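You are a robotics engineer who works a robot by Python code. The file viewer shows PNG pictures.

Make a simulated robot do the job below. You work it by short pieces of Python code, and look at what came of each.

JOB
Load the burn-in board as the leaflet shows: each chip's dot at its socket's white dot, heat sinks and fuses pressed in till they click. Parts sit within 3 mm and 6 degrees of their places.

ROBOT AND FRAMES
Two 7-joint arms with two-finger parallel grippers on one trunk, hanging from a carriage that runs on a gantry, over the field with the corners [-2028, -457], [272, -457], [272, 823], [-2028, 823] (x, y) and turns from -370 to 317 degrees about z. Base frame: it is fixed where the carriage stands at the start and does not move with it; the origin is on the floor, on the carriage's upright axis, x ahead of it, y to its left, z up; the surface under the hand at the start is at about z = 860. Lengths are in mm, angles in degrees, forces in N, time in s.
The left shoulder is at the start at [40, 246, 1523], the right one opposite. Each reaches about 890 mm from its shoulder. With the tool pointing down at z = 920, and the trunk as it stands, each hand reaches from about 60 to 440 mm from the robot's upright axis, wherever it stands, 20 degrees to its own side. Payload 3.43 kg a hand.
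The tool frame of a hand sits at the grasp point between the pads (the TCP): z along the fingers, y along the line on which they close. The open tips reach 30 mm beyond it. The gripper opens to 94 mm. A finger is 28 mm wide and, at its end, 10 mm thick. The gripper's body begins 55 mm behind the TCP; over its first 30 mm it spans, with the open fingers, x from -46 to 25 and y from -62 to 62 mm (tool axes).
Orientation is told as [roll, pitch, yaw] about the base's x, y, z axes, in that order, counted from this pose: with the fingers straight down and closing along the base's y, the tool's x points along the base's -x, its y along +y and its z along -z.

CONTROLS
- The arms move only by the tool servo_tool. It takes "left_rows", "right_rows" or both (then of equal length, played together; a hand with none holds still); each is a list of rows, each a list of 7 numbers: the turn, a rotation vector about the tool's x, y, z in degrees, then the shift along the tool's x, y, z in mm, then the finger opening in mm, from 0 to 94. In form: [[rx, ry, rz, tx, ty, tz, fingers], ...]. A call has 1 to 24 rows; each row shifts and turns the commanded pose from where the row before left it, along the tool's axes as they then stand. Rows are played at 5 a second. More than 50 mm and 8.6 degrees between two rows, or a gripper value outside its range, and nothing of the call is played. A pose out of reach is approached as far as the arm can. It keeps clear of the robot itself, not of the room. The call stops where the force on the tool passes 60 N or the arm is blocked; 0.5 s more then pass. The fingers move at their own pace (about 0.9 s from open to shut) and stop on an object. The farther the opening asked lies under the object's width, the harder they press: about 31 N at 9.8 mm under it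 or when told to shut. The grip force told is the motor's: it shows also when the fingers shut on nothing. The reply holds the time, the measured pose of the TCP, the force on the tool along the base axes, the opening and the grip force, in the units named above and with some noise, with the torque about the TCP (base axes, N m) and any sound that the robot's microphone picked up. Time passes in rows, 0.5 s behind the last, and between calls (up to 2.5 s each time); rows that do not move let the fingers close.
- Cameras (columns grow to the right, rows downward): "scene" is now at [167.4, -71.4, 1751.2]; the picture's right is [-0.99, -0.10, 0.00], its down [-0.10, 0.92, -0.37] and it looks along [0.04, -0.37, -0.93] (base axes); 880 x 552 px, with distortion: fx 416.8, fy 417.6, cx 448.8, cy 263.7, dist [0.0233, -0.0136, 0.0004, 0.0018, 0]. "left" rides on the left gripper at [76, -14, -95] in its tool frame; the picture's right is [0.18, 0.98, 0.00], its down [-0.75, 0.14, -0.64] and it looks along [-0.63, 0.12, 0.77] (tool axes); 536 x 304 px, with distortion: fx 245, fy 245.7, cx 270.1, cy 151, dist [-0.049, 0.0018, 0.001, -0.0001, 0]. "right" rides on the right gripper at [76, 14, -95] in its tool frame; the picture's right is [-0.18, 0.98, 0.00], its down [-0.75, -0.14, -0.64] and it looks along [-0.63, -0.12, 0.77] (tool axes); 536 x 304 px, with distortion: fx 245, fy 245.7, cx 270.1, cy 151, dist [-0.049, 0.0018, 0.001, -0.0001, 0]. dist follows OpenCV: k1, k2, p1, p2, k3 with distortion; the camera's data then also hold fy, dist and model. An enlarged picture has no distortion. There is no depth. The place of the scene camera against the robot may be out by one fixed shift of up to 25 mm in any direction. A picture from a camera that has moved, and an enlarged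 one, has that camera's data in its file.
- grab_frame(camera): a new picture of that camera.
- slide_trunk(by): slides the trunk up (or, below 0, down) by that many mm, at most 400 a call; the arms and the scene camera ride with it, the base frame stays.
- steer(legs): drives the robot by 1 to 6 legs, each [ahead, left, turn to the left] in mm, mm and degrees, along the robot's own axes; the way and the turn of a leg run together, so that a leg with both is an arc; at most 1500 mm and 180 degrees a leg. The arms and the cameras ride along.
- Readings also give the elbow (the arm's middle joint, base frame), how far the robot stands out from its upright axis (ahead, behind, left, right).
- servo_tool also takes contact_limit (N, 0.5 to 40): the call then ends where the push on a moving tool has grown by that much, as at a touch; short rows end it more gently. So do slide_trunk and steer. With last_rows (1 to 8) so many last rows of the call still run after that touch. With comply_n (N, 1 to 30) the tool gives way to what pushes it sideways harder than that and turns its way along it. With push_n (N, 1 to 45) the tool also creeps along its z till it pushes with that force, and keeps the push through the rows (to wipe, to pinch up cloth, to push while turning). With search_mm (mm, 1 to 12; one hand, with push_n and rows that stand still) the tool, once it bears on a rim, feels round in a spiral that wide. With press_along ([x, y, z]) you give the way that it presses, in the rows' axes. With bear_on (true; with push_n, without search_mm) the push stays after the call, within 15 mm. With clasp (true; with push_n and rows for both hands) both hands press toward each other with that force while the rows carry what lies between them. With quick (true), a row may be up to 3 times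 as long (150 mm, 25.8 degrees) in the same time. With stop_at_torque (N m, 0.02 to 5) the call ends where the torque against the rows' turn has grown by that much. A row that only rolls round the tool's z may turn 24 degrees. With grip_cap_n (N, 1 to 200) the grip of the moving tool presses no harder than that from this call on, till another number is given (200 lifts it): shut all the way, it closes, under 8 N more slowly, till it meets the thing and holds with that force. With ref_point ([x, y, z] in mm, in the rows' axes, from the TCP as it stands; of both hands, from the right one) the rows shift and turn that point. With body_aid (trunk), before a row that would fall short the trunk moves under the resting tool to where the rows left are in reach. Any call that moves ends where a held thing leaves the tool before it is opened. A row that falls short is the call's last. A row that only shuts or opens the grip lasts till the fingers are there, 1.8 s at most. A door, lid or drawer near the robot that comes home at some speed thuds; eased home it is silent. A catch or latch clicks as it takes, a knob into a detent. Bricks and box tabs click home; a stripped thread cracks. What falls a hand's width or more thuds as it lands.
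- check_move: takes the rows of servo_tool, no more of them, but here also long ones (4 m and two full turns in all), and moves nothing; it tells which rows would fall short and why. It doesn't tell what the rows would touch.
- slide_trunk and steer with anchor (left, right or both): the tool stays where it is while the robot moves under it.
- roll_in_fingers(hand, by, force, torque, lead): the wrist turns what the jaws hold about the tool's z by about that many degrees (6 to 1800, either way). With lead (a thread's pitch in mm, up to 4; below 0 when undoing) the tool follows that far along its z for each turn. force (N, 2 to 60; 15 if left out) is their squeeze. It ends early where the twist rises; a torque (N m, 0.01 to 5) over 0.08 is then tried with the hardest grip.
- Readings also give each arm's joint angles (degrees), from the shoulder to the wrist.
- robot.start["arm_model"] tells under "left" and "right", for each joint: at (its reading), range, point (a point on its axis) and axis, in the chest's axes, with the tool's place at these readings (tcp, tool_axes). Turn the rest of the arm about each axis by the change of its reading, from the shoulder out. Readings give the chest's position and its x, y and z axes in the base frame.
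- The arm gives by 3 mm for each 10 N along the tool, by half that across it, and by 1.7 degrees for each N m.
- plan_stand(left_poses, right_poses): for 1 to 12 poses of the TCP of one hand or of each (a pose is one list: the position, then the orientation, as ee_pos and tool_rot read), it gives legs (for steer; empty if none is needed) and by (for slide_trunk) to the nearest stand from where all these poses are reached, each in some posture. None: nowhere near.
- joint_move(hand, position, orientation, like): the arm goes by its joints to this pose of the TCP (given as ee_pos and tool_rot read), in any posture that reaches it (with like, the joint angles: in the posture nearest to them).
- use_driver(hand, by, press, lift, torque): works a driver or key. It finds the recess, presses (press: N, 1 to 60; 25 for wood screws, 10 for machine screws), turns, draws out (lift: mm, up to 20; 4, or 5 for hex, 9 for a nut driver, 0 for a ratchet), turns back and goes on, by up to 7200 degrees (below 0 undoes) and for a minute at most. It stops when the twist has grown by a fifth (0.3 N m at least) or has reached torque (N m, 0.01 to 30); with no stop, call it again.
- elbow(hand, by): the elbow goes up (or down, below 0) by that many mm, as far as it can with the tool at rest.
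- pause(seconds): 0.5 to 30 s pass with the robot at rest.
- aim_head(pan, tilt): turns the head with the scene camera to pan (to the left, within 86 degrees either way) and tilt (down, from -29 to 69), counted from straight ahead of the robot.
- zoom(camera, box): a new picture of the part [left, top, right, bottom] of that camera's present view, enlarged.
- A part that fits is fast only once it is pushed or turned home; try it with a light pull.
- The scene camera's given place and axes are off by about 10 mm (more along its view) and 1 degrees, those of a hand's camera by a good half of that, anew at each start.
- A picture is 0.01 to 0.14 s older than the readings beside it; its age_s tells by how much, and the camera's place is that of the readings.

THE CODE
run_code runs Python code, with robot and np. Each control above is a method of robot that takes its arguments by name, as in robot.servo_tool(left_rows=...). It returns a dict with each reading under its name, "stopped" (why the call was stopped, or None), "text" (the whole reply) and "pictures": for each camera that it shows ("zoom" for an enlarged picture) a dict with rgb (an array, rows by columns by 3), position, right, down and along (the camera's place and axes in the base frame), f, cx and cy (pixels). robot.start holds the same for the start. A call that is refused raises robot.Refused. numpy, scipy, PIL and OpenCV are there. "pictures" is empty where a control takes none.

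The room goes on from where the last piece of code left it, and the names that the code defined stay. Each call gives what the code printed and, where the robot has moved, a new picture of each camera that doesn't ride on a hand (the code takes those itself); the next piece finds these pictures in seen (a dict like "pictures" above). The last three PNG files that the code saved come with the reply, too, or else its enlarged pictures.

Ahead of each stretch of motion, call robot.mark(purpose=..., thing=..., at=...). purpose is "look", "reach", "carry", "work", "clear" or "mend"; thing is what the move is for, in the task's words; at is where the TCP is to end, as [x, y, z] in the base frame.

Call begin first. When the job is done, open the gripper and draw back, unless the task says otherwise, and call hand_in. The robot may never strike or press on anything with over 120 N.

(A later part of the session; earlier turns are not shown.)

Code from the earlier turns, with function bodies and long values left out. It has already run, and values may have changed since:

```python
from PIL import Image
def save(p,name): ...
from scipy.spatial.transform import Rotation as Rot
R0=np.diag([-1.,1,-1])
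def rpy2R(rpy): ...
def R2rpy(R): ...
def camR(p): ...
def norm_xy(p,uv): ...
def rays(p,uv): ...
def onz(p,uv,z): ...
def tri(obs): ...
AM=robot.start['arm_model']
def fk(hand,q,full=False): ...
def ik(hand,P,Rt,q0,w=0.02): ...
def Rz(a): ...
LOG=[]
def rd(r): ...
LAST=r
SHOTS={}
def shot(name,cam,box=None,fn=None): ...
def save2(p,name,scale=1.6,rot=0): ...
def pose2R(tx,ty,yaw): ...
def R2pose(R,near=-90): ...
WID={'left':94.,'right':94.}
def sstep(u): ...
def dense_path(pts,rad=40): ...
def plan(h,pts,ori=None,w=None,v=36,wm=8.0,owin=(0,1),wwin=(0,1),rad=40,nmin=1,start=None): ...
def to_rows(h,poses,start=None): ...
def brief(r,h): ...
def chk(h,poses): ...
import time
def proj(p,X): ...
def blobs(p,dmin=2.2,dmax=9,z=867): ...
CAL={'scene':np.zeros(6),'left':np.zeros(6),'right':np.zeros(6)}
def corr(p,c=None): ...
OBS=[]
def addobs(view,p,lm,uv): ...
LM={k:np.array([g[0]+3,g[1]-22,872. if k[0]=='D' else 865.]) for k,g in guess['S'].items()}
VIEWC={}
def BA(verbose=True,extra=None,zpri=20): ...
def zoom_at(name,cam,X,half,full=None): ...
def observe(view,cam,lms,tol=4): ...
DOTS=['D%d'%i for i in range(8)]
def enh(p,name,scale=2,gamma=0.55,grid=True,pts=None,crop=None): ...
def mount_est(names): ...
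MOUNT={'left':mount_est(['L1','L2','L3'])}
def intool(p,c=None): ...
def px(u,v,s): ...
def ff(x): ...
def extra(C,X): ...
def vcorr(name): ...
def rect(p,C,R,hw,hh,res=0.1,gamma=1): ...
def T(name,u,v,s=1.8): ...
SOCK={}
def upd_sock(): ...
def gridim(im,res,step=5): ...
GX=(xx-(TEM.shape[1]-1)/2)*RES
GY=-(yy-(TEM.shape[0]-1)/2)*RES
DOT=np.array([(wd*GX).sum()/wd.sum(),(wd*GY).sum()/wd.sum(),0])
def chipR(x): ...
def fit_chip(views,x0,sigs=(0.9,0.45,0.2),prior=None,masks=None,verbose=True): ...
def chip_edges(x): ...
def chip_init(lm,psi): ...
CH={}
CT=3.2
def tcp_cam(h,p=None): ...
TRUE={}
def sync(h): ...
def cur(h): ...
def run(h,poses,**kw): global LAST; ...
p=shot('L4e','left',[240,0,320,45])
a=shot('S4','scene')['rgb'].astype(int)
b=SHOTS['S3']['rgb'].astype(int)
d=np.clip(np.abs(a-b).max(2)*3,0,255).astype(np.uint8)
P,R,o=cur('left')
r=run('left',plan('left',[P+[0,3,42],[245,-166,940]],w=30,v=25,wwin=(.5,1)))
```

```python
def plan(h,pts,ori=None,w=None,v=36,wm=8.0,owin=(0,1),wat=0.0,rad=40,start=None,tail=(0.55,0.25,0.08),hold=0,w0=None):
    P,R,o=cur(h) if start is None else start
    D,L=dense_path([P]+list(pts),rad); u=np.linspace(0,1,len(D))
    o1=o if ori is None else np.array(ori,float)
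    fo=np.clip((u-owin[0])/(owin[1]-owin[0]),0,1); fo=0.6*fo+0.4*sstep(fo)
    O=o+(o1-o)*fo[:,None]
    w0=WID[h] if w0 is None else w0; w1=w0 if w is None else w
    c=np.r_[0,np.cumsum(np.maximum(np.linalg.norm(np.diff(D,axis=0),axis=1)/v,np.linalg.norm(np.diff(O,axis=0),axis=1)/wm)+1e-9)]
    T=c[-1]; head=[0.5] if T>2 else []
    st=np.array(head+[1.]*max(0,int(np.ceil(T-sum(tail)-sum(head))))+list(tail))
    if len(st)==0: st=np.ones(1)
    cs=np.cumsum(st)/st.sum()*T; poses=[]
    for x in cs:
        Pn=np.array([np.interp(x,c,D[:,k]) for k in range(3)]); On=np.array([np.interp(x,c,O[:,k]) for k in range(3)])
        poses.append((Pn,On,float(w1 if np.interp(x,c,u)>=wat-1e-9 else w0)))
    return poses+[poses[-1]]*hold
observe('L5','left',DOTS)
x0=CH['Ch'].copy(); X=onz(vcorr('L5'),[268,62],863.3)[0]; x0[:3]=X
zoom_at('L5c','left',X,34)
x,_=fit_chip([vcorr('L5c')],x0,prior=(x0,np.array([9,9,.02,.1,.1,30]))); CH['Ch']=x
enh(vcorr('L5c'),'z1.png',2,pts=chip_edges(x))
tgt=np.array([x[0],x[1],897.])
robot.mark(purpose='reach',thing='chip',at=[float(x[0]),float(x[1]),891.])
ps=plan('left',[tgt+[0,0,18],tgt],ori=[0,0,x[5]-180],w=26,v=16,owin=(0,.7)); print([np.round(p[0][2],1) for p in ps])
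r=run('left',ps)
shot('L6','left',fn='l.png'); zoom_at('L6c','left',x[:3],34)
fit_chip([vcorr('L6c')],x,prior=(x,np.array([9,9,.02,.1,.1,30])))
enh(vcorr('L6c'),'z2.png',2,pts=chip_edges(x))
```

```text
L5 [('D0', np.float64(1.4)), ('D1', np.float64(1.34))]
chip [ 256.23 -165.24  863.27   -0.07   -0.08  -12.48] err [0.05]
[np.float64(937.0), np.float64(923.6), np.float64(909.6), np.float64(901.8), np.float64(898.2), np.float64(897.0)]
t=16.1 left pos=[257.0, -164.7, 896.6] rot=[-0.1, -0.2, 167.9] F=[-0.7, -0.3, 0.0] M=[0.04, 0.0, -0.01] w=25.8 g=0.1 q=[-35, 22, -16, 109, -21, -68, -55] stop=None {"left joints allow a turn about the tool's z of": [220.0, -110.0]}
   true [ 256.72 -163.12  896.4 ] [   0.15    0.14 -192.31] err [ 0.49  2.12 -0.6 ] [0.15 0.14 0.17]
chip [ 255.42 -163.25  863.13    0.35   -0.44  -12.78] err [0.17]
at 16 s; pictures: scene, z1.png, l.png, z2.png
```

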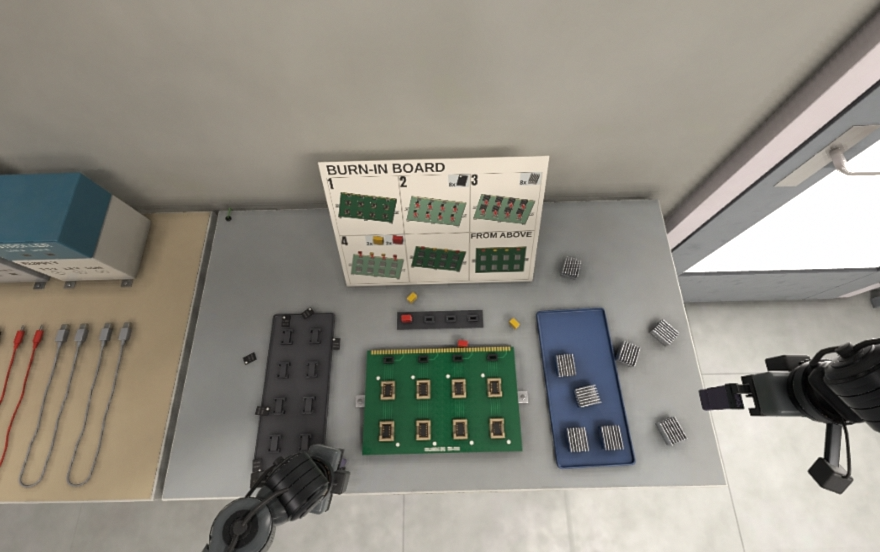

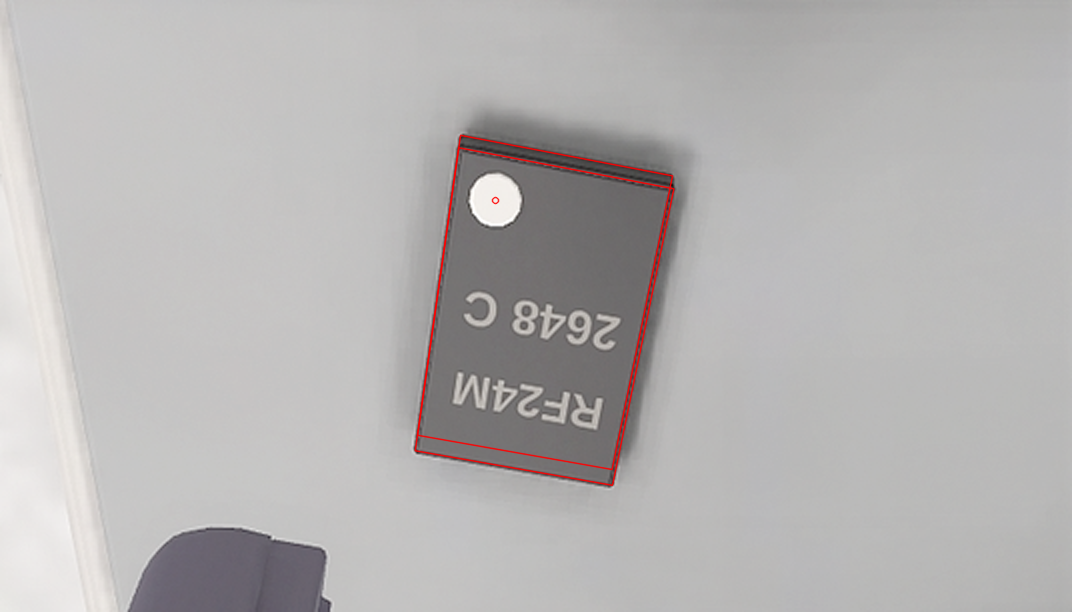

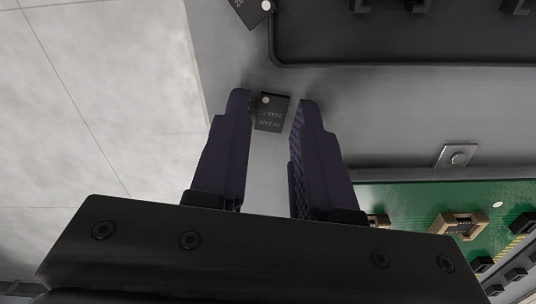

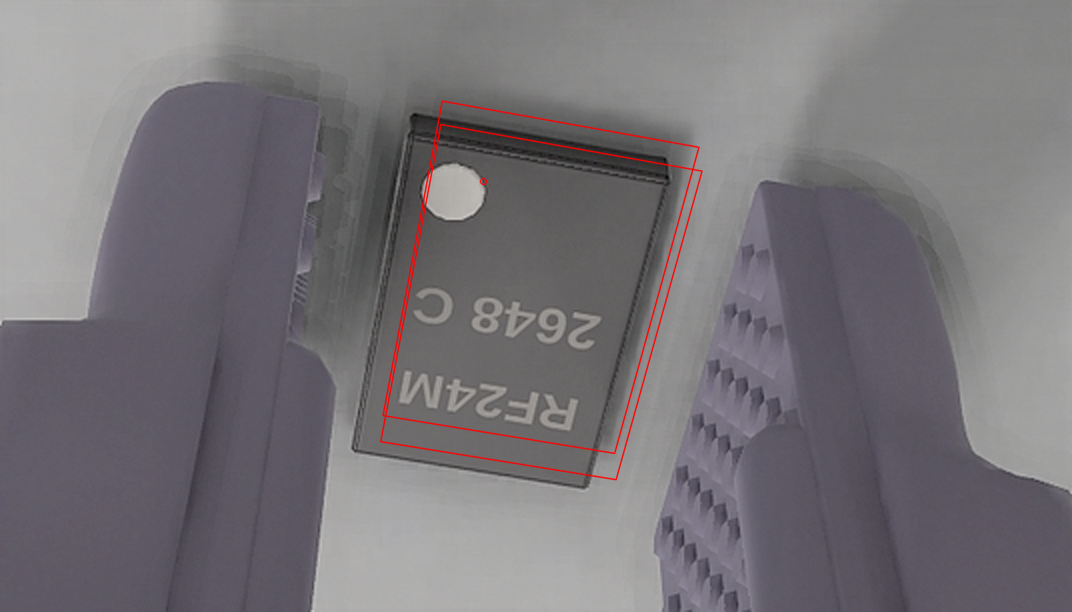

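```python
observe('L6','left',DOTS,tol=6)
# chip dots as extra landmarks
LM['Ch2']=CH['Ch'][:3]+chipR(CH['Ch'])@DOT
for v,n in (('L5','L5c'),('L6','L6c')):
    q=vcorr(n); b=[b for b in blobs(q,z=863.3) if np.linalg.norm(b[2]-LM['Ch2'])<4]; print(b); addobs(v,SHOTS[n],'Ch2',b[0][0])
LM['Cg']=CH['Cg'][:3]+chipR(CH['Cg'])@DOT
observe('L6x','left',['Cg'],tol=6)
OBS[:]=[(('L6',)+o[1:]) if o[0]=='L6x' else o for o in OBS]
OBS_given=list(OBS); CAL0={k:v.copy() for k,v in CAL.items()}; LM0={k:v.copy() for k,v in LM.items()}
def from_reading(p,keepR=True):
    t,M=MOUNT[p['cam']]; R=camR(p)@M.T if keepR else rpy2R(p['rpy']); return p['P']+R@t,R@M
for mode in ('given','read','readR'):
    OBS[:]=[o if (o[1]=='scene' or mode=='given') else o[:4]+from_reading(SHOTS[o[0]],mode=='read') for o in OBS_given]
    VIEWC.clear(); print('=====',mode); BA(extra=extra)
    print({k:np.round(v,2).tolist() for k,v in VIEWC.items()})
for v in ('L1','L2','L3','L4','L5','L6'):
    p=SHOTS[v]; P,R=tcp_cam('left',p); print(v,P-p['P'],Rot.from_matrix(R@rpy2R(p['rpy']).T).as_rotvec(degrees=True),p['age_s'])
```

```text
L6 []
[(array([247.17,  99.6 ]), np.float64(4.053924309565096), array([ 266.01, -162.27,  863.3 ]))]
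[(array([226.2 ,  95.71]), np.float64(3.630493801328991), array([ 265.21, -160.28,  863.3 ]))]
L6x []
===== given
scene [  0.11  -0.56  -0.17   7.23 -21.6   -8.02] +- [0.49 0.44 0.17 6.86 7.21 3.61]
left [-0.06 -0.5  -0.25  0.62 -0.86  4.1 ] +- [0.09 0.14 0.07 0.4  0.53 0.59]
right [ 0.21  0.29 -0.07  0.9  -1.   -1.55] +- [0.58 0.49 0.56 4.51 4.09 4.45]
Ca [ 466.3  -376.61  861.56] +- [1.41 0.8  1.36] ['S', 'L2']
Cb [ 395.69 -471.91  865.66] +- [1.12 0.97 1.29] ['S', 'L2']
Cc [ 339.15 -488.21  869.56] +- [0.9  0.94 1.22] ['S', 'L2']
Cd [ 281.04 -419.69  868.  ] +- [0.57 0.6  1.08] ['S', 'L1', 'L2']
Ce [ 406.34 -281.92  865.  ] +- [ 8.42  1.11 20.  ] ['S']
Cf [ 406.61 -168.86  865.  ] +- [ 8.45  1.61 20.  ] ['S']
Cg [ 315.39 -163.32  865.  ] +- [ 6.39  1.68 20.  ] ['S']
Ch [ 190.71 -159.96  862.66] +- [0.36 0.23 1.2 ] ['S', 'L3']
Ch2 [ 266.54 -161.25  865.55] +- [0.71 0.28 1.64] ['L5', 'L6']
D0 [ 181.48 -335.18  875.25] +- [0.27 0.31 0.82] ['L2', 'S', 'L3', 'L5']
D1 [ 109.14 -335.05  875.31] +- [0.34 0.31 0.83] ['L2', 'S', 'L3', 'L5']
D2 [  36.79 -335.13  875.28] +- [0.51 0.38 0.84] ['S', 'L3']
D3 [ -35.63 -335.15  875.28] +- [0.73 0.45 0.83] ['R1', 'L2', 'S']
D4 [ 138.38 -208.43  875.28] +- [0.33 0.27 0.83] ['S']
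D5 [  65.98 -208.36  875.28] +- [0.38 0.35 0.83] ['S']
D6 [  -6.51 -208.38  875.28] +- [0.54 0.47 0.83] ['S']
D7 [ -78.95 -208.36  875.28] +- [0.8  0.6  0.83] ['S']
rms 0.35121511100788455 worst [('L5', 'Ch2', np.float64(0.9)), ('L5', 'D0', np.float64(0.7)), ('L6', 'Ch2', np.float64(0.7)), ('L5', 'D1', np.float64(0.6)), ('L2', 'D0', np.float64(0.5))]
view corr max [0.02 0.06 0.03 0.78 0.17 0.06]
{'L1': [-0.01, 0.01, 0.02, 0.03, 0.05, -0.01], 'L2': [0.01, -0.02, 0.01, -0.04, -0.06, -0.06], 'L3': [0.02, 0.02, -0.03, 0.07, -0.17, -0.04], 'L5': [-0.02, -0.06, -0.01, -0.78, 0.16, 0.06], 'L6': [0.0, 0.04, 0.01, 0.68, -0.03, 0.0], 'R1': [0.0, 0.0, -0.0, 0.0, -0.0, -0.0]}
===== read
scene [  0.73  -0.84  -0.16  11.67 -12.39 -10.32] +- [0.5  0.43 0.16 6.74 7.44 3.61]
left [-0.1  -0.42 -0.28  0.35 -0.63  4.69] +- [0.09 0.14 0.07 0.39 0.52 0.59]
right [ 0.25  0.28 -0.12  0.75 -1.34 -1.56] +- [0.59 0.49 0.56 4.5  4.1  4.45]
Ca [ 467.68 -376.73  861.08] +- [1.42 0.79 1.34] ['S', 'L2']
Cb [ 397.4  -472.73  864.89] +- [1.13 0.97 1.29] ['S', 'L2']
Cc [ 340.6  -489.14  868.77] +- [0.91 0.95 1.23] ['S', 'L2']
Cd [ 281.84 -420.2   867.37] +- [0.57 0.6  1.07] ['S', 'L1', 'L2']
Ce [ 406.62 -281.74  865.  ] +- [ 8.53  1.29 20.  ] ['S']
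Cf [ 406.18 -168.64  865.  ] +- [ 8.54  1.4  20.  ] ['S']
Cg [ 314.83 -163.29  865.  ] +- [ 6.48  1.47 20.  ] ['S']
Ch [ 190.41 -160.11  861.19] +- [0.36 0.22 1.2 ] ['S', 'L3']
Ch2 [ 264.89 -162.05  863.13] +- [0.72 0.2  1.66] ['L5', 'L6']
D0 [ 181.49 -335.22  874.92] +- [0.27 0.29 0.81] ['L2', 'S', 'L3', 'L5']
D1 [ 109.13 -335.29  874.9 ] +- [0.34 0.31 0.81] ['L2', 'S', 'L3', 'L5']
D2 [  36.68 -335.43  874.92] +- [0.5  0.37 0.82] ['S', 'L3']
D3 [ -35.76 -335.48  874.91] +- [0.71 0.45 0.82] ['R1', 'L2', 'S']
D4 [ 137.99 -208.52  874.91] +- [0.33 0.27 0.82] ['S']
D5 [  65.63 -208.58  874.91] +- [0.38 0.35 0.82] ['S']
D6 [  -6.78 -208.72  874.91] +- [0.53 0.47 0.82] ['S']
D7 [ -79.08 -208.82  874.91] +- [0.78 0.59 0.82] ['S']
rms 0.3452924366351367 worst [('L5', 'D0', np.float64(1.1)), ('L3', 'D0', np.float64(0.9)), ('L5', 'D1', np.float64(0.5)), ('L2', 'Cc', np.float64(0.4)), ('S', 'D2', np.float64(0.4))]
view corr max [0.03 0.03 0.03 0.21 0.27 0.21]
{'L1': [0.01, 0.0, -0.01, -0.0, -0.04, -0.02], 'L2': [-0.01, 0.01, 0.01, 0.07, 0.03, -0.02], 'L3': [-0.03, -0.03, 0.02, -0.07, 0.27, 0.21], 'L5': [0.03, 0.01, -0.03, -0.08, -0.22, -0.14], 'L6': [0.0, 0.02, 0.0, 0.21, -0.01, 0.0], 'R1': [0.0, 0.0, -0.0, 0.0, -0.0, -0.0]}
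===== readR
scene [  0.5   -0.96  -0.09  13.51 -15.27  -8.18] +- [0.5  0.43 0.17 6.75 7.33 3.63]
left [-0.06 -0.41 -0.23  0.28 -0.45  4.87] +- [0.09 0.14 0.07 0.39 0.52 0.59]
right [ 0.27  0.34 -0.11  1.   -1.37 -1.87] +- [0.59 0.49 0.56 4.51 4.11 4.47]
Ca [ 467.41 -376.58  861.57] +- [1.42 0.78 1.34] ['S', 'L2']
Cb [ 397.01 -472.37  865.19] +- [1.12 0.95 1.28] ['S', 'L2']
Cc [ 340.24 -488.72  868.98] +- [0.9  0.93 1.22] ['S', 'L2']
Cd [ 281.64 -419.91  867.54] +- [0.57 0.59 1.07] ['S', 'L1', 'L2']
Ce [ 406.73 -281.74  865.  ] +- [ 8.58  1.22 20.  ] ['S']
Cf [ 406.52 -168.63  865.  ] +- [ 8.6   1.47 20.  ] ['S']
Cg [ 315.08 -163.26  865.  ] +- [ 6.54  1.55 20.  ] ['S']
Ch [ 190.52 -160.09  861.74] +- [0.36 0.22 1.2 ] ['S', 'L3']
Ch2 [ 264.85 -162.02  863.34] +- [0.71 0.19 1.63] ['L5', 'L6']
D0 [ 181.47 -335.08  874.99] +- [0.27 0.29 0.81] ['L2', 'S', 'L3', 'L5']
D1 [ 109.19 -335.11  874.95] +- [0.34 0.3  0.81] ['L2', 'S', 'L3', 'L5']
D2 [  36.84 -335.19  874.97] +- [0.5  0.37 0.82] ['S', 'L3']
D3 [ -35.48 -335.17  874.96] +- [0.71 0.45 0.82] ['R1', 'L2', 'S']
D4 [ 138.12 -208.49  874.97] +- [0.33 0.27 0.82] ['S']
D5 [  65.81 -208.53  874.97] +- [0.38 0.35 0.82] ['S']
D6 [  -6.53 -208.65  874.97] +- [0.53 0.47 0.82] ['S']
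D7 [ -78.73 -208.74  874.97] +- [0.78 0.59 0.82] ['S']
rms 0.36133705611777794 worst [('L5', 'D0', np.float64(1.2)), ('L3', 'D0', np.float64(0.8)), ('L5', 'D1', np.float64(0.8)), ('L2', 'Ca', np.float64(0.4)), ('L5', 'Ch2', np.float64(0.4))]
view corr max [0.03 0.03 0.03 0.21 0.24 0.19]
{'L1': [0.0, 0.02, 0.0, 0.04, 0.0, -0.04], 'L2': [0.0, -0.01, 0.0, 0.02, -0.01, 0.02], 'L3': [-0.03, -0.03, 0.02, -0.07, 0.24, 0.19], 'L5': [0.02, 0.0, -0.03, -0.12, -0.18, -0.13], 'L6': [0.0, 0.02, 0.0, 0.21, -0.01, 0.0], 'R1': [0.0, 0.0, -0.0, 0.0, -0.0, -0.0]}
L1 [ 0.29  0.3  -0.8 ] [-0.06 -0.07 -0.04] 0.045
L2 [ 0.54 -0.75  0.02] [-0.06  0.08 -0.03] 0.025
L3 [-1.33  0.47  0.49] [-0.03  0.   -0.04] 0.037
L4 [-0.04  0.71 -1.06] [0.1  0.07 0.1 ] 0.041
L5 [1.2  0.03 1.07] [ 0.01  0.07 -0.05] 0.031
L6 [-0.28  1.58 -0.2 ] [ 0.01 -0.03 -0.21] 0.036
at 16 s; pictures: 178_zoom.png, 179_zoom.png, 181_zoom.png
```

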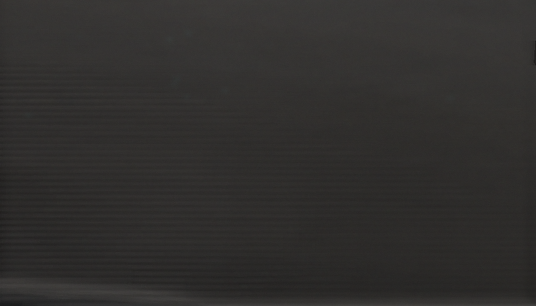

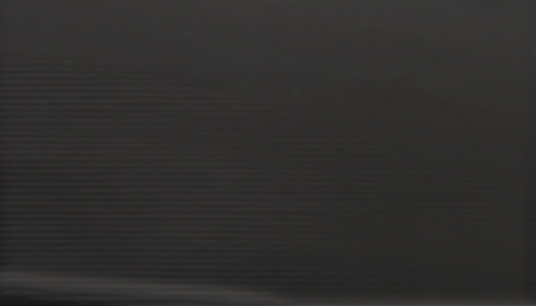

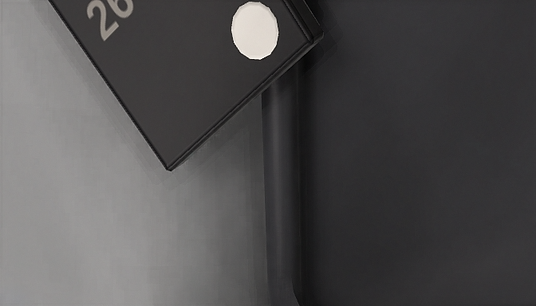

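```python
def rcam(p):
    if p['cam']=='scene': return p
    q=dict(p); q['position'],_=from_reading(p); return q
def addobs(view,p,lm,uv):
    p=rcam(p); OBS[:]=[o for o in OBS if not(o[0]==view and o[2]==lm)]
    OBS.append((view,p['cam'],lm,norm_xy(p,uv)[0],np.array(p['position']),camR(p)))
_corr=corr
def wc(p): return _corr(rcam(p))
def vcorr(name):
    p=rcam(SHOTS[name]); v=name.split('_')[0]
    import re; v=re.match(r'[A-Z]\d+',name).group(0)
    return _corr(p,CAL[p['cam']]+(VIEWC[v] if v in VIEWC else 0))
def zoom_at(name,cam,X,half,full=None):
    full=full or wc(shot('_f',cam)); uv=proj(full,X)[0]; H,W=full['rgb'].shape[:2]
    if (np.array(X)-full['position'])@full['along']<20 or not(2<uv[0]<W-2 and 2<uv[1]<H-2): return None
    hx=half*W/H; cx=np.clip(uv[0],hx,W-hx); cy=np.clip(uv[1],half,H-half)
    return shot(name,cam,[cx-hx,cy-half,cx+hx,cy+half])
def observe(view,cam,lms,tol=4):
    full=wc(shot(view,cam)); got=[]
    for lm in lms:
        p=zoom_at(view+'_'+lm,cam,LM[lm],28 if cam!='scene' else 45,full)
        if p is None: continue
        q=wc(p); best=None
        for c,d,X in blobs(q,z=LM[lm][2]):
            e=np.linalg.norm(X-LM[lm])
            if e<tol and (d>5.2)==(lm[0]=='D') and d>2.6 and(best is None or e<best[0]): best=(e,c)
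        if best: addobs('S' if cam=='scene' else view,p,lm,best[1]); got.append((lm,round(float(best[0]),2)))
    print(view,got)
def sync(h):
    TRUE[h]=(np.array(LAST[h+'_ee_pos'],float),rpy2R(LAST[h+'_tool_rot'])); return TRUE[h]
OBS[:]=[o if o[1]=='scene' else o[:4]+from_reading(SHOTS[o[0]]) for o in OBS_given]; BA(False,extra)
sync('left'); sync('right')
p=shot('R2','right'); print(p['position'],SHOTS['R1']['position'])
x,_=fit_chip([wc(SHOTS['L6c'])],CH['Ch'],prior=(np.r_[CH['Ch'][:2],863.,0,0,-12.5],np.array([9,9,.01,.05,.05,30]))); CH['Ch']=x
P,R,o=cur('left'); print(P,o)
ps=[(np.array([x[0],x[1],z]),np.array([0,0,x[5]-180]),26.) for z in (894,892,890.5,889.3,888.1,887)]
r=run('left',ps,contact_limit=2.5); print(r['text'])
shot('L7','left'); zoom_at('L7c','left',x[:3],34); enh(wc(SHOTS['L7c']),'z1.png',2,pts=chip_edges(x))
```

```text
[-371.2 -189.5 1238.3] [-371.2 -189.4 1238.3]
chip [ 255.04 -164.74  862.96    0.18   -0.16  -12.73] err [0.17]
[ 257.  -164.7  896.6] [   0.14    0.17 -192.1 ]
t=17.6 left pos=[254.0, -167.4, 890.0] rot=[0.0, 0.0, 167.2] F=[-0.7, 0.3, 0.0] M=[0.01, -0.05, 0.01] w=25.8 g=0.0 q=[-34, 22, -17, 108, -20, -67, -55] stop=stopped in row 5 (left hand): the force on the tool changed by as much as was asked; the commanded pose now lies on the row's line, as far along as the tool got {"left joints allow a turn about the tool's z of": [220.0, -110.0], 'stopped in row 5 (left hand)': "the force on the tool changed by as much as was asked; the commanded pose now lies on the row's line, as far along as the tool got"}
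   true [ 254.  -167.4  890. ] [   0.     0.  -192.8] err [-1.04 -2.66  3.  ] [ 0.    0.   -0.07]
time: 17.6
left_ee_pos: [254.0, -167.4, 890.0]
left_tool_rot: [0.0, 0.0, 167.2]
left_ft_force: [-0.7, 0.3, 0.0]
left_moment: [0.01, -0.05, 0.01]
left_width: 25.8
left_finger_force: 0.0
left_joint angles: [-34.0, 22.1, -17.2, 107.6, -20.5, -67.2, -55.4]
left_elbow: [413.7, 111.7, 1241.5]
right_ee_pos: [-387.3, -266.1, 1143.4]
right_tool_rot: [0.0, 0.0, -91.8]
right_ft_force: [0.7, 0.8, 0.0]
right_moment: [0.0, -0.02, -0.04]
right_width: 93.9
right_finger_force: 0.0
right_joint angles: [-32.8, 98.2, 3.7, 126.6, -61.8, -11.3, 126.4]
right_elbow: [-539.5, -65.7, 1544.9]
left joints allow a turn about the tool's z of: [220.0, -110.0]
trunk travel left (down, up): [-675.0, 106.0]
robot x, y, heading: [43.9, 11.3, -91.5]
stands out: [356.0, 190.0, 439.0, 657.0]
chest position: [43.7, 10.8, 1522.6]
chest axes: [[-0.0293, -0.9996, 0.0], [0.9996, -0.0293, 0.0], [0.0, 0.0, 1.0]]
head pan, tilt: [-0.1, 68.8]
stopped in row 5 (left hand): the force on the tool changed by as much as was asked; the commanded pose now lies on the row's line, as far along as the tool got
at 18 s; pictures: scene, z1.png
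```

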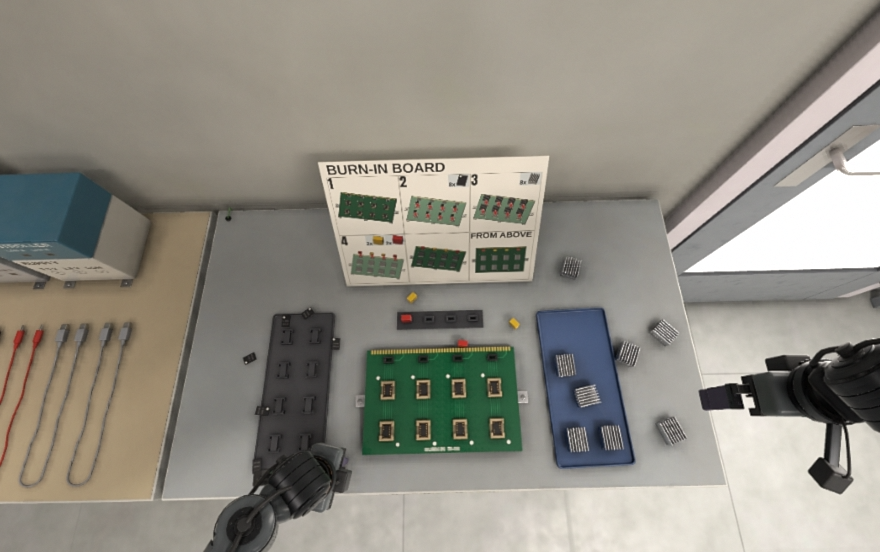

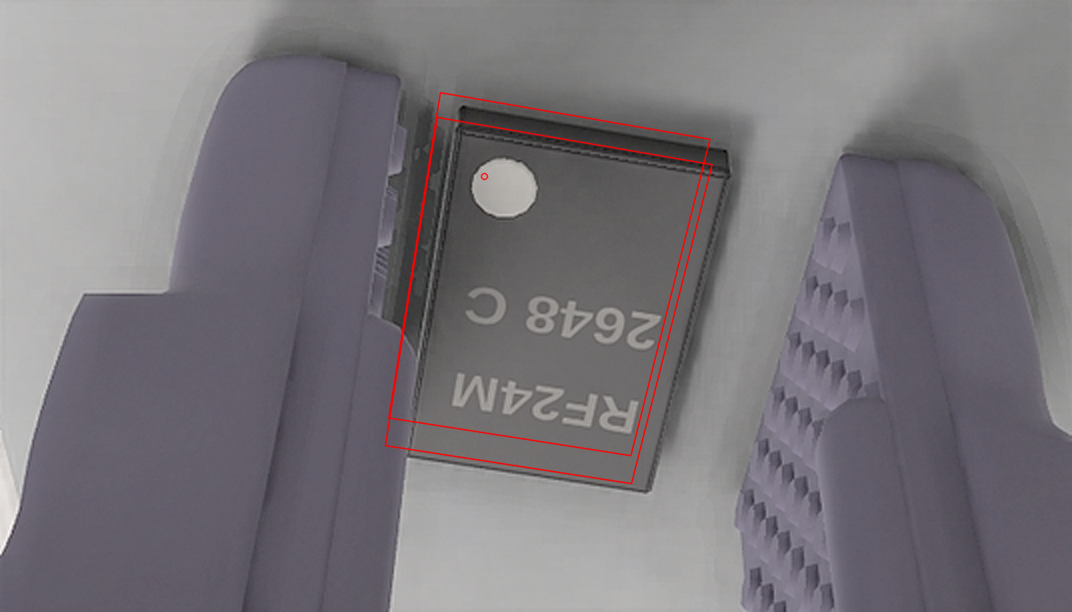

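```python
pri=(np.r_[CH['Ch'][:2],863.2,0,0,-12.5],np.array([9,9,.003,.02,.02,30]))
for n in ('L5c','L6c','L7c'):
    p=SHOTS[n]; P,R=tcp_cam('left',p)
    xa,_=fit_chip([corr(p)],CH['Ch'],prior=pri,verbose=False); xb,_=fit_chip([wc(p)],CH['Ch'],prior=pri,verbose=False)
    print(n,'cam',P,'chip',xa,'| read',p['P'],'chip',xb)
    q=[l for l in LOG if np.allclose(l['left_ee_pos'],p['P'])][0]
    Pf,Rf=fk('left',q['left_joint angles']); C=np.array(q['chest axes']).T
    print('    fk',C@Pf+q['chest position'])
for i in range(3):
    time.sleep(1); print(tcp_cam('left')[0])
```

```text
L5c cam [ 243.9  -166.97  943.57] chip [ 255.68 -165.07  863.2    -0.      0.    -12.48] | read [ 242.7 -167.   942.5] chip [ 254.85 -165.14  863.2     0.01   -0.08  -12.48]
    fk [ 242.3  -165.49  943.18]
L6c cam [ 256.72 -163.12  896.4 ] chip [ 255.02 -163.18  863.19    0.06   -0.14  -12.71] | read [ 257.  -164.7  896.6] chip [ 255.18 -164.75  863.19    0.05   -0.11  -12.71]
    fk [ 256.26 -163.27  896.11]
L7c cam [ 254.82 -166.54  891.04] chip [ 254.54 -165.05  863.2     0.03    0.04  -12.64] | read [ 254.  -167.4  890. ] chip [ 254.36 -165.96  863.19    0.06   -0.17  -12.67]
    fk [ 254.2 -165.   890.3]
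[ 254.82 -166.54  891.04]
[ 254.82 -166.54  891.04]
[ 254.82 -166.54  891.04]
at 18 s; pictures: none, as the robot has not moved
```

```python
KD={'left':[],'right':[]}; KTH={}
def chest(r):
    C=np.array(r['chest axes']).T; u,s,vt=np.linalg.svd(C); return np.array(r['chest position'],float),u@vt
def kinJ(h,q):
    # tool pose in the chest frame and its sensitivity to small errors of each joint's axis
    m=AM[h]; R=np.eye(3); t=np.zeros(3); fr=[]
    for i in range(7):
        a=np.array(m['axis'][i]); a=a/np.linalg.norm(a); p=np.array(m['point'][i])
        Ri=Rot.from_rotvec(a*np.radians(q[i]-m['at'][i])).as_matrix(); Rb=R.copy(); pw=R@p+t
        t=R@(p-Ri@p)+t; R=R@Ri; fr.append((Rb,R.copy(),pw,Rb@a))
    P=R@np.array(m['tcp'])+t; Rt=R@np.array(m['tool_axes']).T; cols=[]
    for Rb,Ra,pw,aw in fr:
        for k in range(3):
            cols.append(np.r_[(Rb-Ra)[:,k]*1.5,0,0,0])
            w=(Rb-Ra)[:,k]*np.radians(0.25); cols.append(np.r_[np.cross(w,P-pw),np.degrees(w)])
        w=aw*np.radians(0.1); cols.append(np.r_[np.cross(w,P-pw),np.degrees(w)])
    for k in range(3):
        cols.append(np.r_[Rt[:,k]*0.7,0,0,0]); cols.append(np.r_[0,0,0,Rt[:,k]*0.1]); cols.append(np.r_[np.eye(3)[k]*0.5,0,0,0])
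    return P,Rt,np.array(cols).T
def kin_add(h,r,Pc=None,Rc=None):
    cp,C=chest(r); P,Rt,J=kinJ(h,r[h+'_joint angles']); Pr=np.array(r[h+'_ee_pos'],float); Rr=rpy2R(r[h+'_tool_rot'])
    Pm=Pr if Pc is None else (Pr+Pc)/2; Rm=Rr if Rc is None else Rot.from_matrix([Rr,Rc]).mean().as_matrix()
    e=np.r_[C.T@(Pm-cp)-P,Rot.from_matrix(C.T@Rm@Rt.T).as_rotvec(degrees=True)]
    sg=np.r_[[0.8 if Pc is None else 0.58]*3,[0.1]*3]; KD[h].append((J/sg[:,None],e/sg,np.array(r[h+'_joint angles'])))
    A=np.vstack([d[0] for d in KD[h]]); b=np.concatenate([d[1] for d in KD[h]])
    KTH[h]=np.linalg.solve(A.T@A+np.eye(A.shape[1]),A.T@b)
def kin(h,r,Pc=None,Rc=None):
    cp,C=chest(r); P,Rt,J=kinJ(h,r[h+'_joint angles']); e=J@KTH[h]
    Pk=C@(P+e[:3])+cp; Rk=C@Rot.from_rotvec(np.radians(e[3:])).as_matrix()@Rt
    Pr=np.array(r[h+'_ee_pos'],float); Rr=rpy2R(r[h+'_tool_rot'])
    Pm=Pr if Pc is None else (Pr+Pc)/2
    return 0.75*Pk+0.25*Pm,Rot.from_matrix([Rk,Rr,Rr if Rc is None else Rc]).mean().as_matrix()
RD={'L0':rd(robot.start),'R0':rd(robot.start)}
RD['L1']=dict(RD['L0'],**{'left_ee_pos':[-39.8,-446.3,1129.9],'left_tool_rot':[0,0,-91.7],'right_ee_pos':[-387.2,-266.1,1143.4],'right_tool_rot':[0,0,-91.8],'chest position':[43.7,10.8,1522.9],'chest axes':[[-0.0293,-0.9996,0],[0.9996,-0.0293,0],[0,0,1]]}); RD['R1']=RD['L1']
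for v in ('L2','L3','L4','L5','L6','L7'): RD[v]=[l for l in LOG if np.allclose(l['left_ee_pos'],SHOTS[v]['P'])][0]
for v in RD:
    h='left' if v[0]=='L' else 'right'; kin_add(h,RD[v],*tcp_cam(h,SHOTS[v]))
import re
for n,p in SHOTS.items():
    m=re.match(r'[LR]\d+',n)
    if m and m.group(0) in RD: p['rd']=RD[m.group(0)]
def shot(name,cam,box=None,fn=None):
    p=robot.grab_frame(camera=cam)['pictures'][cam] if box is None else robot.zoom(camera=cam,box=[int(round(b)) for b in box])['pictures']['zoom']
    p=dict(p); p['cam']=cam
    if cam!='scene': p['rd']=rd(LAST); p['P']=np.array(LAST[cam+'_ee_pos']); p['rpy']=np.array(LAST[cam+'_tool_rot'])
    SHOTS[name]=p
    if fn: save(p,fn)
    return p
def from_reading(p):
    h=p['cam']; t,M=MOUNT[h]; P,R=kin(h,p['rd'],*tcp_cam(h,p)); return P+R@t,R@M
def rcam(p):
    if p['cam']=='scene': return p
    q=dict(p); q['position'],M=from_reading(p); q['right'],q['down'],q['along']=M.T; return q
def sync(h,learn=True):
    c=tcp_cam(h)
    if learn and all(np.abs(d[2]-LAST[h+'_joint angles']).max()>0.5 for d in KD[h]): kin_add(h,LAST,*c)
    TRUE[h]=kin(h,LAST,*c); return TRUE[h]
def reBA(verbose=True):
    ps={v:from_reading(SHOTS[v]) for v in {o[0] for o in OBS if o[1]!='scene'}}
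    OBS[:]=[o if o[1]=='scene' else o[:4]+ps[o[0]] for o in OBS]; BA(verbose,extra)
for v in RD:
    if v[0]=='L': P,R=kin('left',RD[v],*tcp_cam('left',SHOTS[v])); print(v,P,'read',RD[v]['left_ee_pos']-P,'cam',tcp_cam('left',SHOTS[v])[0]-P)
reBA()
for n in ('L5c','L6c','L7c'): x,_=fit_chip([wc(SHOTS[n])],CH['Ch'],prior=pri)
sync('left'); sync('right'); CH['Ch']=x
P,R,o=cur('left'); print(P)
g=np.array([x[0],x[1],P[2]+0.9]); o=np.array([0,0,x[5]-180])
r=run('left',[(g,o,26.),(g,o,0.)],grip_cap_n=12)
shot('L8','left'); zoom_at('L8c','left',x[:3],34); enh(wc(SHOTS['L8c']),'z1.png',2,pts=chip_edges(x))
```

```text
L0 [ 458.65  -70.3  1129.46] read [-0.45 -0.3  -0.76] cam [-0.1  -0.69  0.71]
L1 [ -40.09 -445.64 1129.63] read [ 0.29 -0.66  0.27] cam [ 0.58 -0.35 -0.53]
L2 [  76.14 -287.54 1009.49] read [-0.34  0.44  0.11] cam [ 0.2  -0.31  0.12]
L3 [ 170.29 -163.1   950.63] read [ 0.81 -0.4   0.17] cam [-0.53  0.07  0.66]
L4 [ 182.58 -163.92  893.88] read [ 0.02  0.02 -0.08] cam [-0.01  0.73 -1.14]
L5 [ 243.05 -166.92  943.31] read [-0.35 -0.08 -0.81] cam [ 0.85 -0.06  0.26]
L6 [ 256.87 -164.36  896.26] read [ 0.13 -0.34  0.34] cam [-0.15  1.24  0.15]
L7 [ 254.71 -166.38  890.38] read [-0.71 -1.02 -0.38] cam [ 0.11 -0.17  0.66]
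scene [  0.13  -0.83  -0.09  11.3  -20.16  -5.23] +- [0.49 0.43 0.17 6.75 7.16 3.6 ]
left [-0.   -0.41 -0.18  0.3  -0.48  4.63] +- [0.09 0.14 0.07 0.39 0.52 0.59]
right [ 0.23  0.4  -0.03  1.34 -0.94 -2.01] +- [0.58 0.49 0.56 4.54 4.09 4.48]
Ca [ 465.97 -376.23  862.28] +- [1.41 0.78 1.33] ['S', 'L2']
Cb [ 395.51 -471.42  866.03] +- [1.1  0.94 1.27] ['S', 'L2']
Cc [ 338.99 -487.67  869.81] +- [0.89 0.92 1.21] ['S', 'L2']
Cd [ 280.87 -419.22  868.33] +- [0.56 0.59 1.06] ['S', 'L1', 'L2']
Ce [ 406.22 -281.77  865.  ] +- [ 8.54  1.11 20.  ] ['S']
Cf [ 406.43 -168.86  865.  ] +- [ 8.56  1.59 20.  ] ['S']
Cg [ 315.19 -163.41  865.  ] +- [ 6.5   1.67 20.  ] ['S']
Ch [ 190.63 -160.16  862.77] +- [0.36 0.22 1.19] ['S', 'L3']
Ch2 [ 264.97 -161.67  862.95] +- [0.7  0.2  1.62] ['L5', 'L6']
D0 [ 181.38 -334.87  875.5 ] +- [0.26 0.29 0.81] ['L2', 'S', 'L3', 'L5']
D1 [ 109.25 -334.77  875.49] +- [0.33 0.3  0.81] ['L2', 'S', 'L3', 'L5']
D2 [  37.13 -334.81  875.48] +- [0.5  0.37 0.82] ['S', 'L3']
D3 [ -35.02 -334.77  875.48] +- [0.71 0.45 0.81] ['R1', 'L2', 'S']
D4 [ 138.35 -208.51  875.49] +- [0.33 0.26 0.82] ['S']
D5 [  66.17 -208.48  875.49] +- [0.38 0.35 0.82] ['S']
D6 [  -6.06 -208.53  875.49] +- [0.53 0.46 0.82] ['S']
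D7 [ -78.17 -208.55  875.49] +- [0.78 0.59 0.82] ['S']
rms 0.24736345634289136 worst [('L5', 'D0', np.float64(0.7)), ('L3', 'D0', np.float64(0.5)), ('S', 'D2', np.float64(0.4)), ('L2', 'D1', np.float64(0.4)), ('L3', 'D2', np.float64(0.4))]
view corr max [0.02 0.04 0.03 0.29 0.16 0.07]
chip [ 255.17 -165.1   863.2     0.     -0.02  -12.53] err [0.05]
chip [ 255.38 -164.43  863.19    0.06   -0.19  -12.7 ] err [0.18]
chip [ 254.96 -164.96  863.19    0.04   -0.11  -12.73] err [0.22]
[ 254.71 -166.38  890.38]
t=18.7 left pos=[254.5, -163.9, 891.2] rot=[-0.1, 0.3, 167.4] F=[-0.4, 0.2, 0.5] M=[0.05, -0.01, -0.01] w=16.4 g=8.9 q=[-34, 23, -18, 108, -19, -68, -55] stop=None {"left joints allow a turn about the tool's z of": [220.0, -110.0]}
   true [ 254.92 -164.11  890.87] [   0.07   -0.35 -192.67] err [-0.04  0.84 -0.41] [ 0.07 -0.35  0.06]
at 19 s; pictures: scene, z1.png
```

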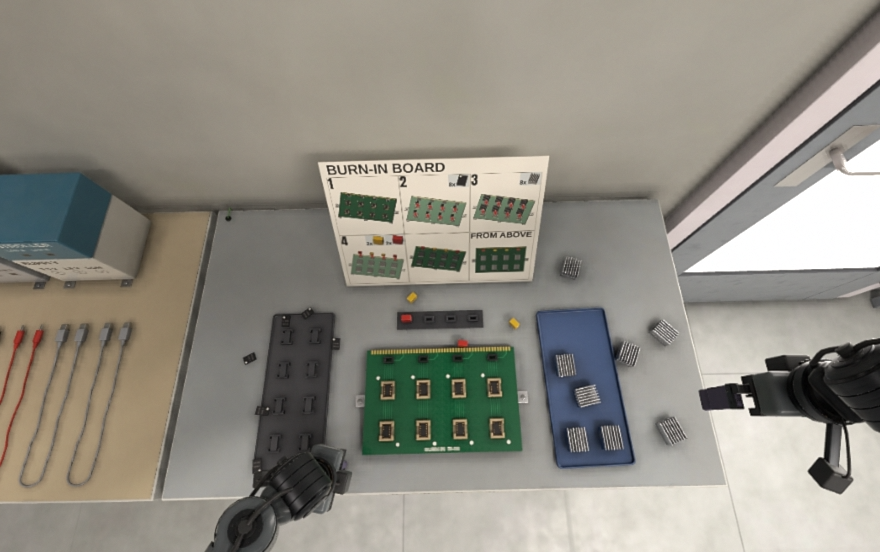

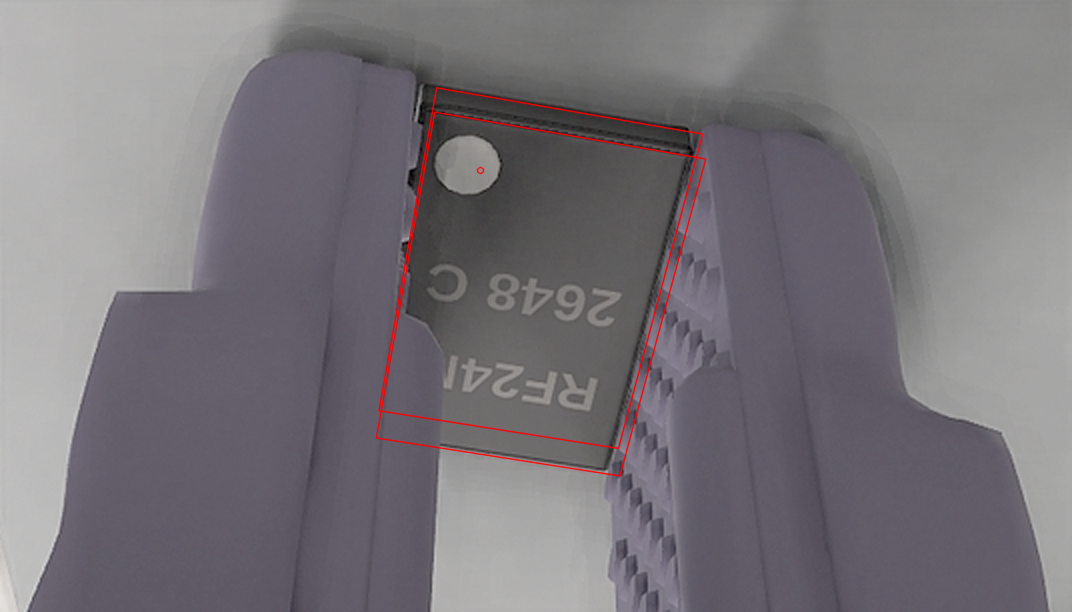

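```python
HELD={}
def tool_of(q,h):
    # TCP pose that belongs to a corrected camera
    t,M=MOUNT[h]; c=CAL[h]; Mc=M@Rot.from_rotvec(np.radians(c[:3])).as_matrix(); tc=t+M@c[3:]
    R=camR(q)@Mc.T; return np.array(q['position'])-R@tc,R
def held_mask(x,P,R):
    Rc=chipR(x); X=((x[:3]+GX[...,None]*Rc[:,0]+GY[...,None]*Rc[:,1])-P)@R
    return ~(((X[...,1]<-4.0)&(X[...,0]<1.0))|(X[...,1]<-7.3))
def R2chip(Pc,Rc,near):
    o=R2pose(Rc@R0,near-90); return np.r_[Pc,o[0],o[1],o[2]+90]
def fit_held(name,h,x0=None,free=False):
    q=wc(SHOTS[name]); P,R=tool_of(q,h)
    if x0 is None: t,M=HELD[h]; x0=R2chip(P+R@t,R@M,0)
    pr=(x0,np.array([9,9,.5,5,5,30]) if free else np.array([9,9,.02,.15,.15,30]))
    x,e=fit_chip([q],x0,prior=pr,masks=[held_mask(x0,P,R)],sigs=(0.6,0.3,0.2))
    t,M=R.T@(x[:3]-P),R.T@chipR(x); print('in tool',t,'normal',M[:,2],'u',M[:,1]); return x,(t,M)
x0=CH['Ch'].copy(); x0[2]=863.2
fit_held('L8c','left',x0,True); x,HELD['left']=fit_held('L8c','left',x0)
upd_sock()
ZS=lambda: LM['D0'][2]+9.7
def place_pose(h,C,psi,tilt=(0,0)):
    # TCP pose that puts the held part's top centre at C, level, its u axis at angle psi
    t,M=HELD[h]; R=Rot.from_rotvec(np.radians([*tilt,0])).as_matrix()@Rz(psi-90)@M.T; return np.array(C,float)-R@t,R
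S=SOCK[4]; Pt,Rt=place_pose('left',[S[0],S[1],ZS()+CT+6],90); ot=R2pose(Rt,-90); print(Pt,ot)
P,R,o=cur('left')
robot.mark(purpose='carry',thing='chip',at=[float(S[0]),float(S[1]),916.])
ps=plan('left',[P+[0,0,58],Pt+[0,0,26],Pt],ori=ot,v=30,owin=(.12,.85),rad=30); print(len(ps))
r=run('left',ps)
observe('L9','left',DOTS); reBA()
zoom_at('L9c','left',[S[0],S[1],ZS()+3],42); save(SHOTS['L9'],'l.png'); enh(SHOTS['L9c'],'z1.png',2)
```

```text
chip [ 254.56 -163.65  861.6    13.34    1.52  -15.84] err [0.41]
in tool [-0.62 -0.3  29.27] normal [ 0.08  0.22 -0.97] u [0.99 0.05 0.09]
chip [ 255.34 -164.17  863.08    1.22   -0.17  -13.19] err [0.32]
in tool [ 0.26  0.03 27.79] normal [ 0.01  0.02 -1.  ] u [1.   0.01 0.01]
[ 159.31 -234.07  922.18] [  0.44  -1.09 -89.48]
18
t=22.8 left pos=[161.0, -234.8, 924.0] rot=[1.0, 0.0, -89.7] F=[1.0, -0.6, 0.4] M=[-0.01, 0.0, -0.01] w=16.3 g=12.0 q=[-22, 11, -34, 105, 27, -81, 10] stop=None {"left joints allow a turn about the tool's z of": [350.0, -100.0]}
   true [ 160.52 -233.7   924.1 ] [  0.03  -0.94 -89.75] err [1.22 0.37 1.92] [-0.41  0.14 -0.27]
L9 [('D0', 1.01), ('D1', 1.04), ('D2', 0.98), ('D3', 1.08), ('D4', 1.11), ('D5', 1.19)]
scene [ -0.03  -0.83  -0.    11.35 -22.35  -4.56] +- [0.38 0.33 0.15 5.38 5.72 2.71]
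left [-0.01 -0.47 -0.13  0.52 -0.88  4.07] +- [0.06 0.08 0.06 0.21 0.46 0.54]
right [ 0.24  0.43 -0.04  1.42 -1.02 -2.14] +- [0.59 0.49 0.56 4.54 4.09 4.49]
Ca [ 466.14 -376.58  862.58] +- [1.31 0.66 1.09] ['S', 'L2']
Cb [ 395.38 -471.53  866.49] +- [0.99 0.79 1.03] ['S', 'L2']
Cc [ 338.85 -487.67  870.28] +- [0.78 0.75 0.97] ['S', 'L2']
Cd [ 280.95 -419.25  868.66] +- [0.5  0.45 0.86] ['S', 'L1', 'L2']
Ce [ 406.76 -282.09  865.  ] +- [ 8.53  1.04 20.  ] ['S']
Cf [ 407.25 -169.13  865.  ] +- [ 8.56  1.61 20.  ] ['S']
Cg [ 315.94 -163.55  865.  ] +- [ 6.5   1.71 20.  ] ['S']
Ch [ 191.24 -160.16  863.06] +- [0.26 0.2  0.93] ['S', 'L3']
Ch2 [ 265.53 -161.69  862.94] +- [0.63 0.19 1.59] ['L5', 'L6']
D0 [ 181.72 -334.88  875.61] +- [0.2  0.23 0.68] ['L2', 'S', 'L3', 'L5', 'L9']
D1 [ 109.57 -334.69  875.61] +- [0.22 0.26 0.68] ['L2', 'S', 'L3', 'L5', 'L9']
D2 [  37.44 -334.62  875.59] +- [0.31 0.33 0.69] ['S', 'L3', 'L9']
D3 [ -34.73 -334.47  875.58] +- [0.43 0.4  0.68] ['R1', 'L2', 'S', 'L9']
D4 [ 138.88 -208.51  875.61] +- [0.18 0.21 0.69] ['S', 'L9']
D5 [  66.73 -208.38  875.59] +- [0.23 0.27 0.69] ['S', 'L9']
D6 [  -5.56 -208.31  875.6 ] +- [0.35 0.38 0.69] ['S']
D7 [ -77.68 -208.23  875.6 ] +- [0.51 0.48 0.69] ['S']
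rms 0.2818768838574985 worst [('L5', 'D0', np.float64(0.6)), ('S', 'D2', np.float64(0.6)), ('L3', 'D0', np.float64(0.5)), ('S', 'D5', np.float64(0.5)), ('L5', 'D1', np.float64(0.4))]
view corr max [0.02 0.03 0.03 0.26 0.15 0.13]
at 23 s; pictures: scene, l.png, z1.png
```

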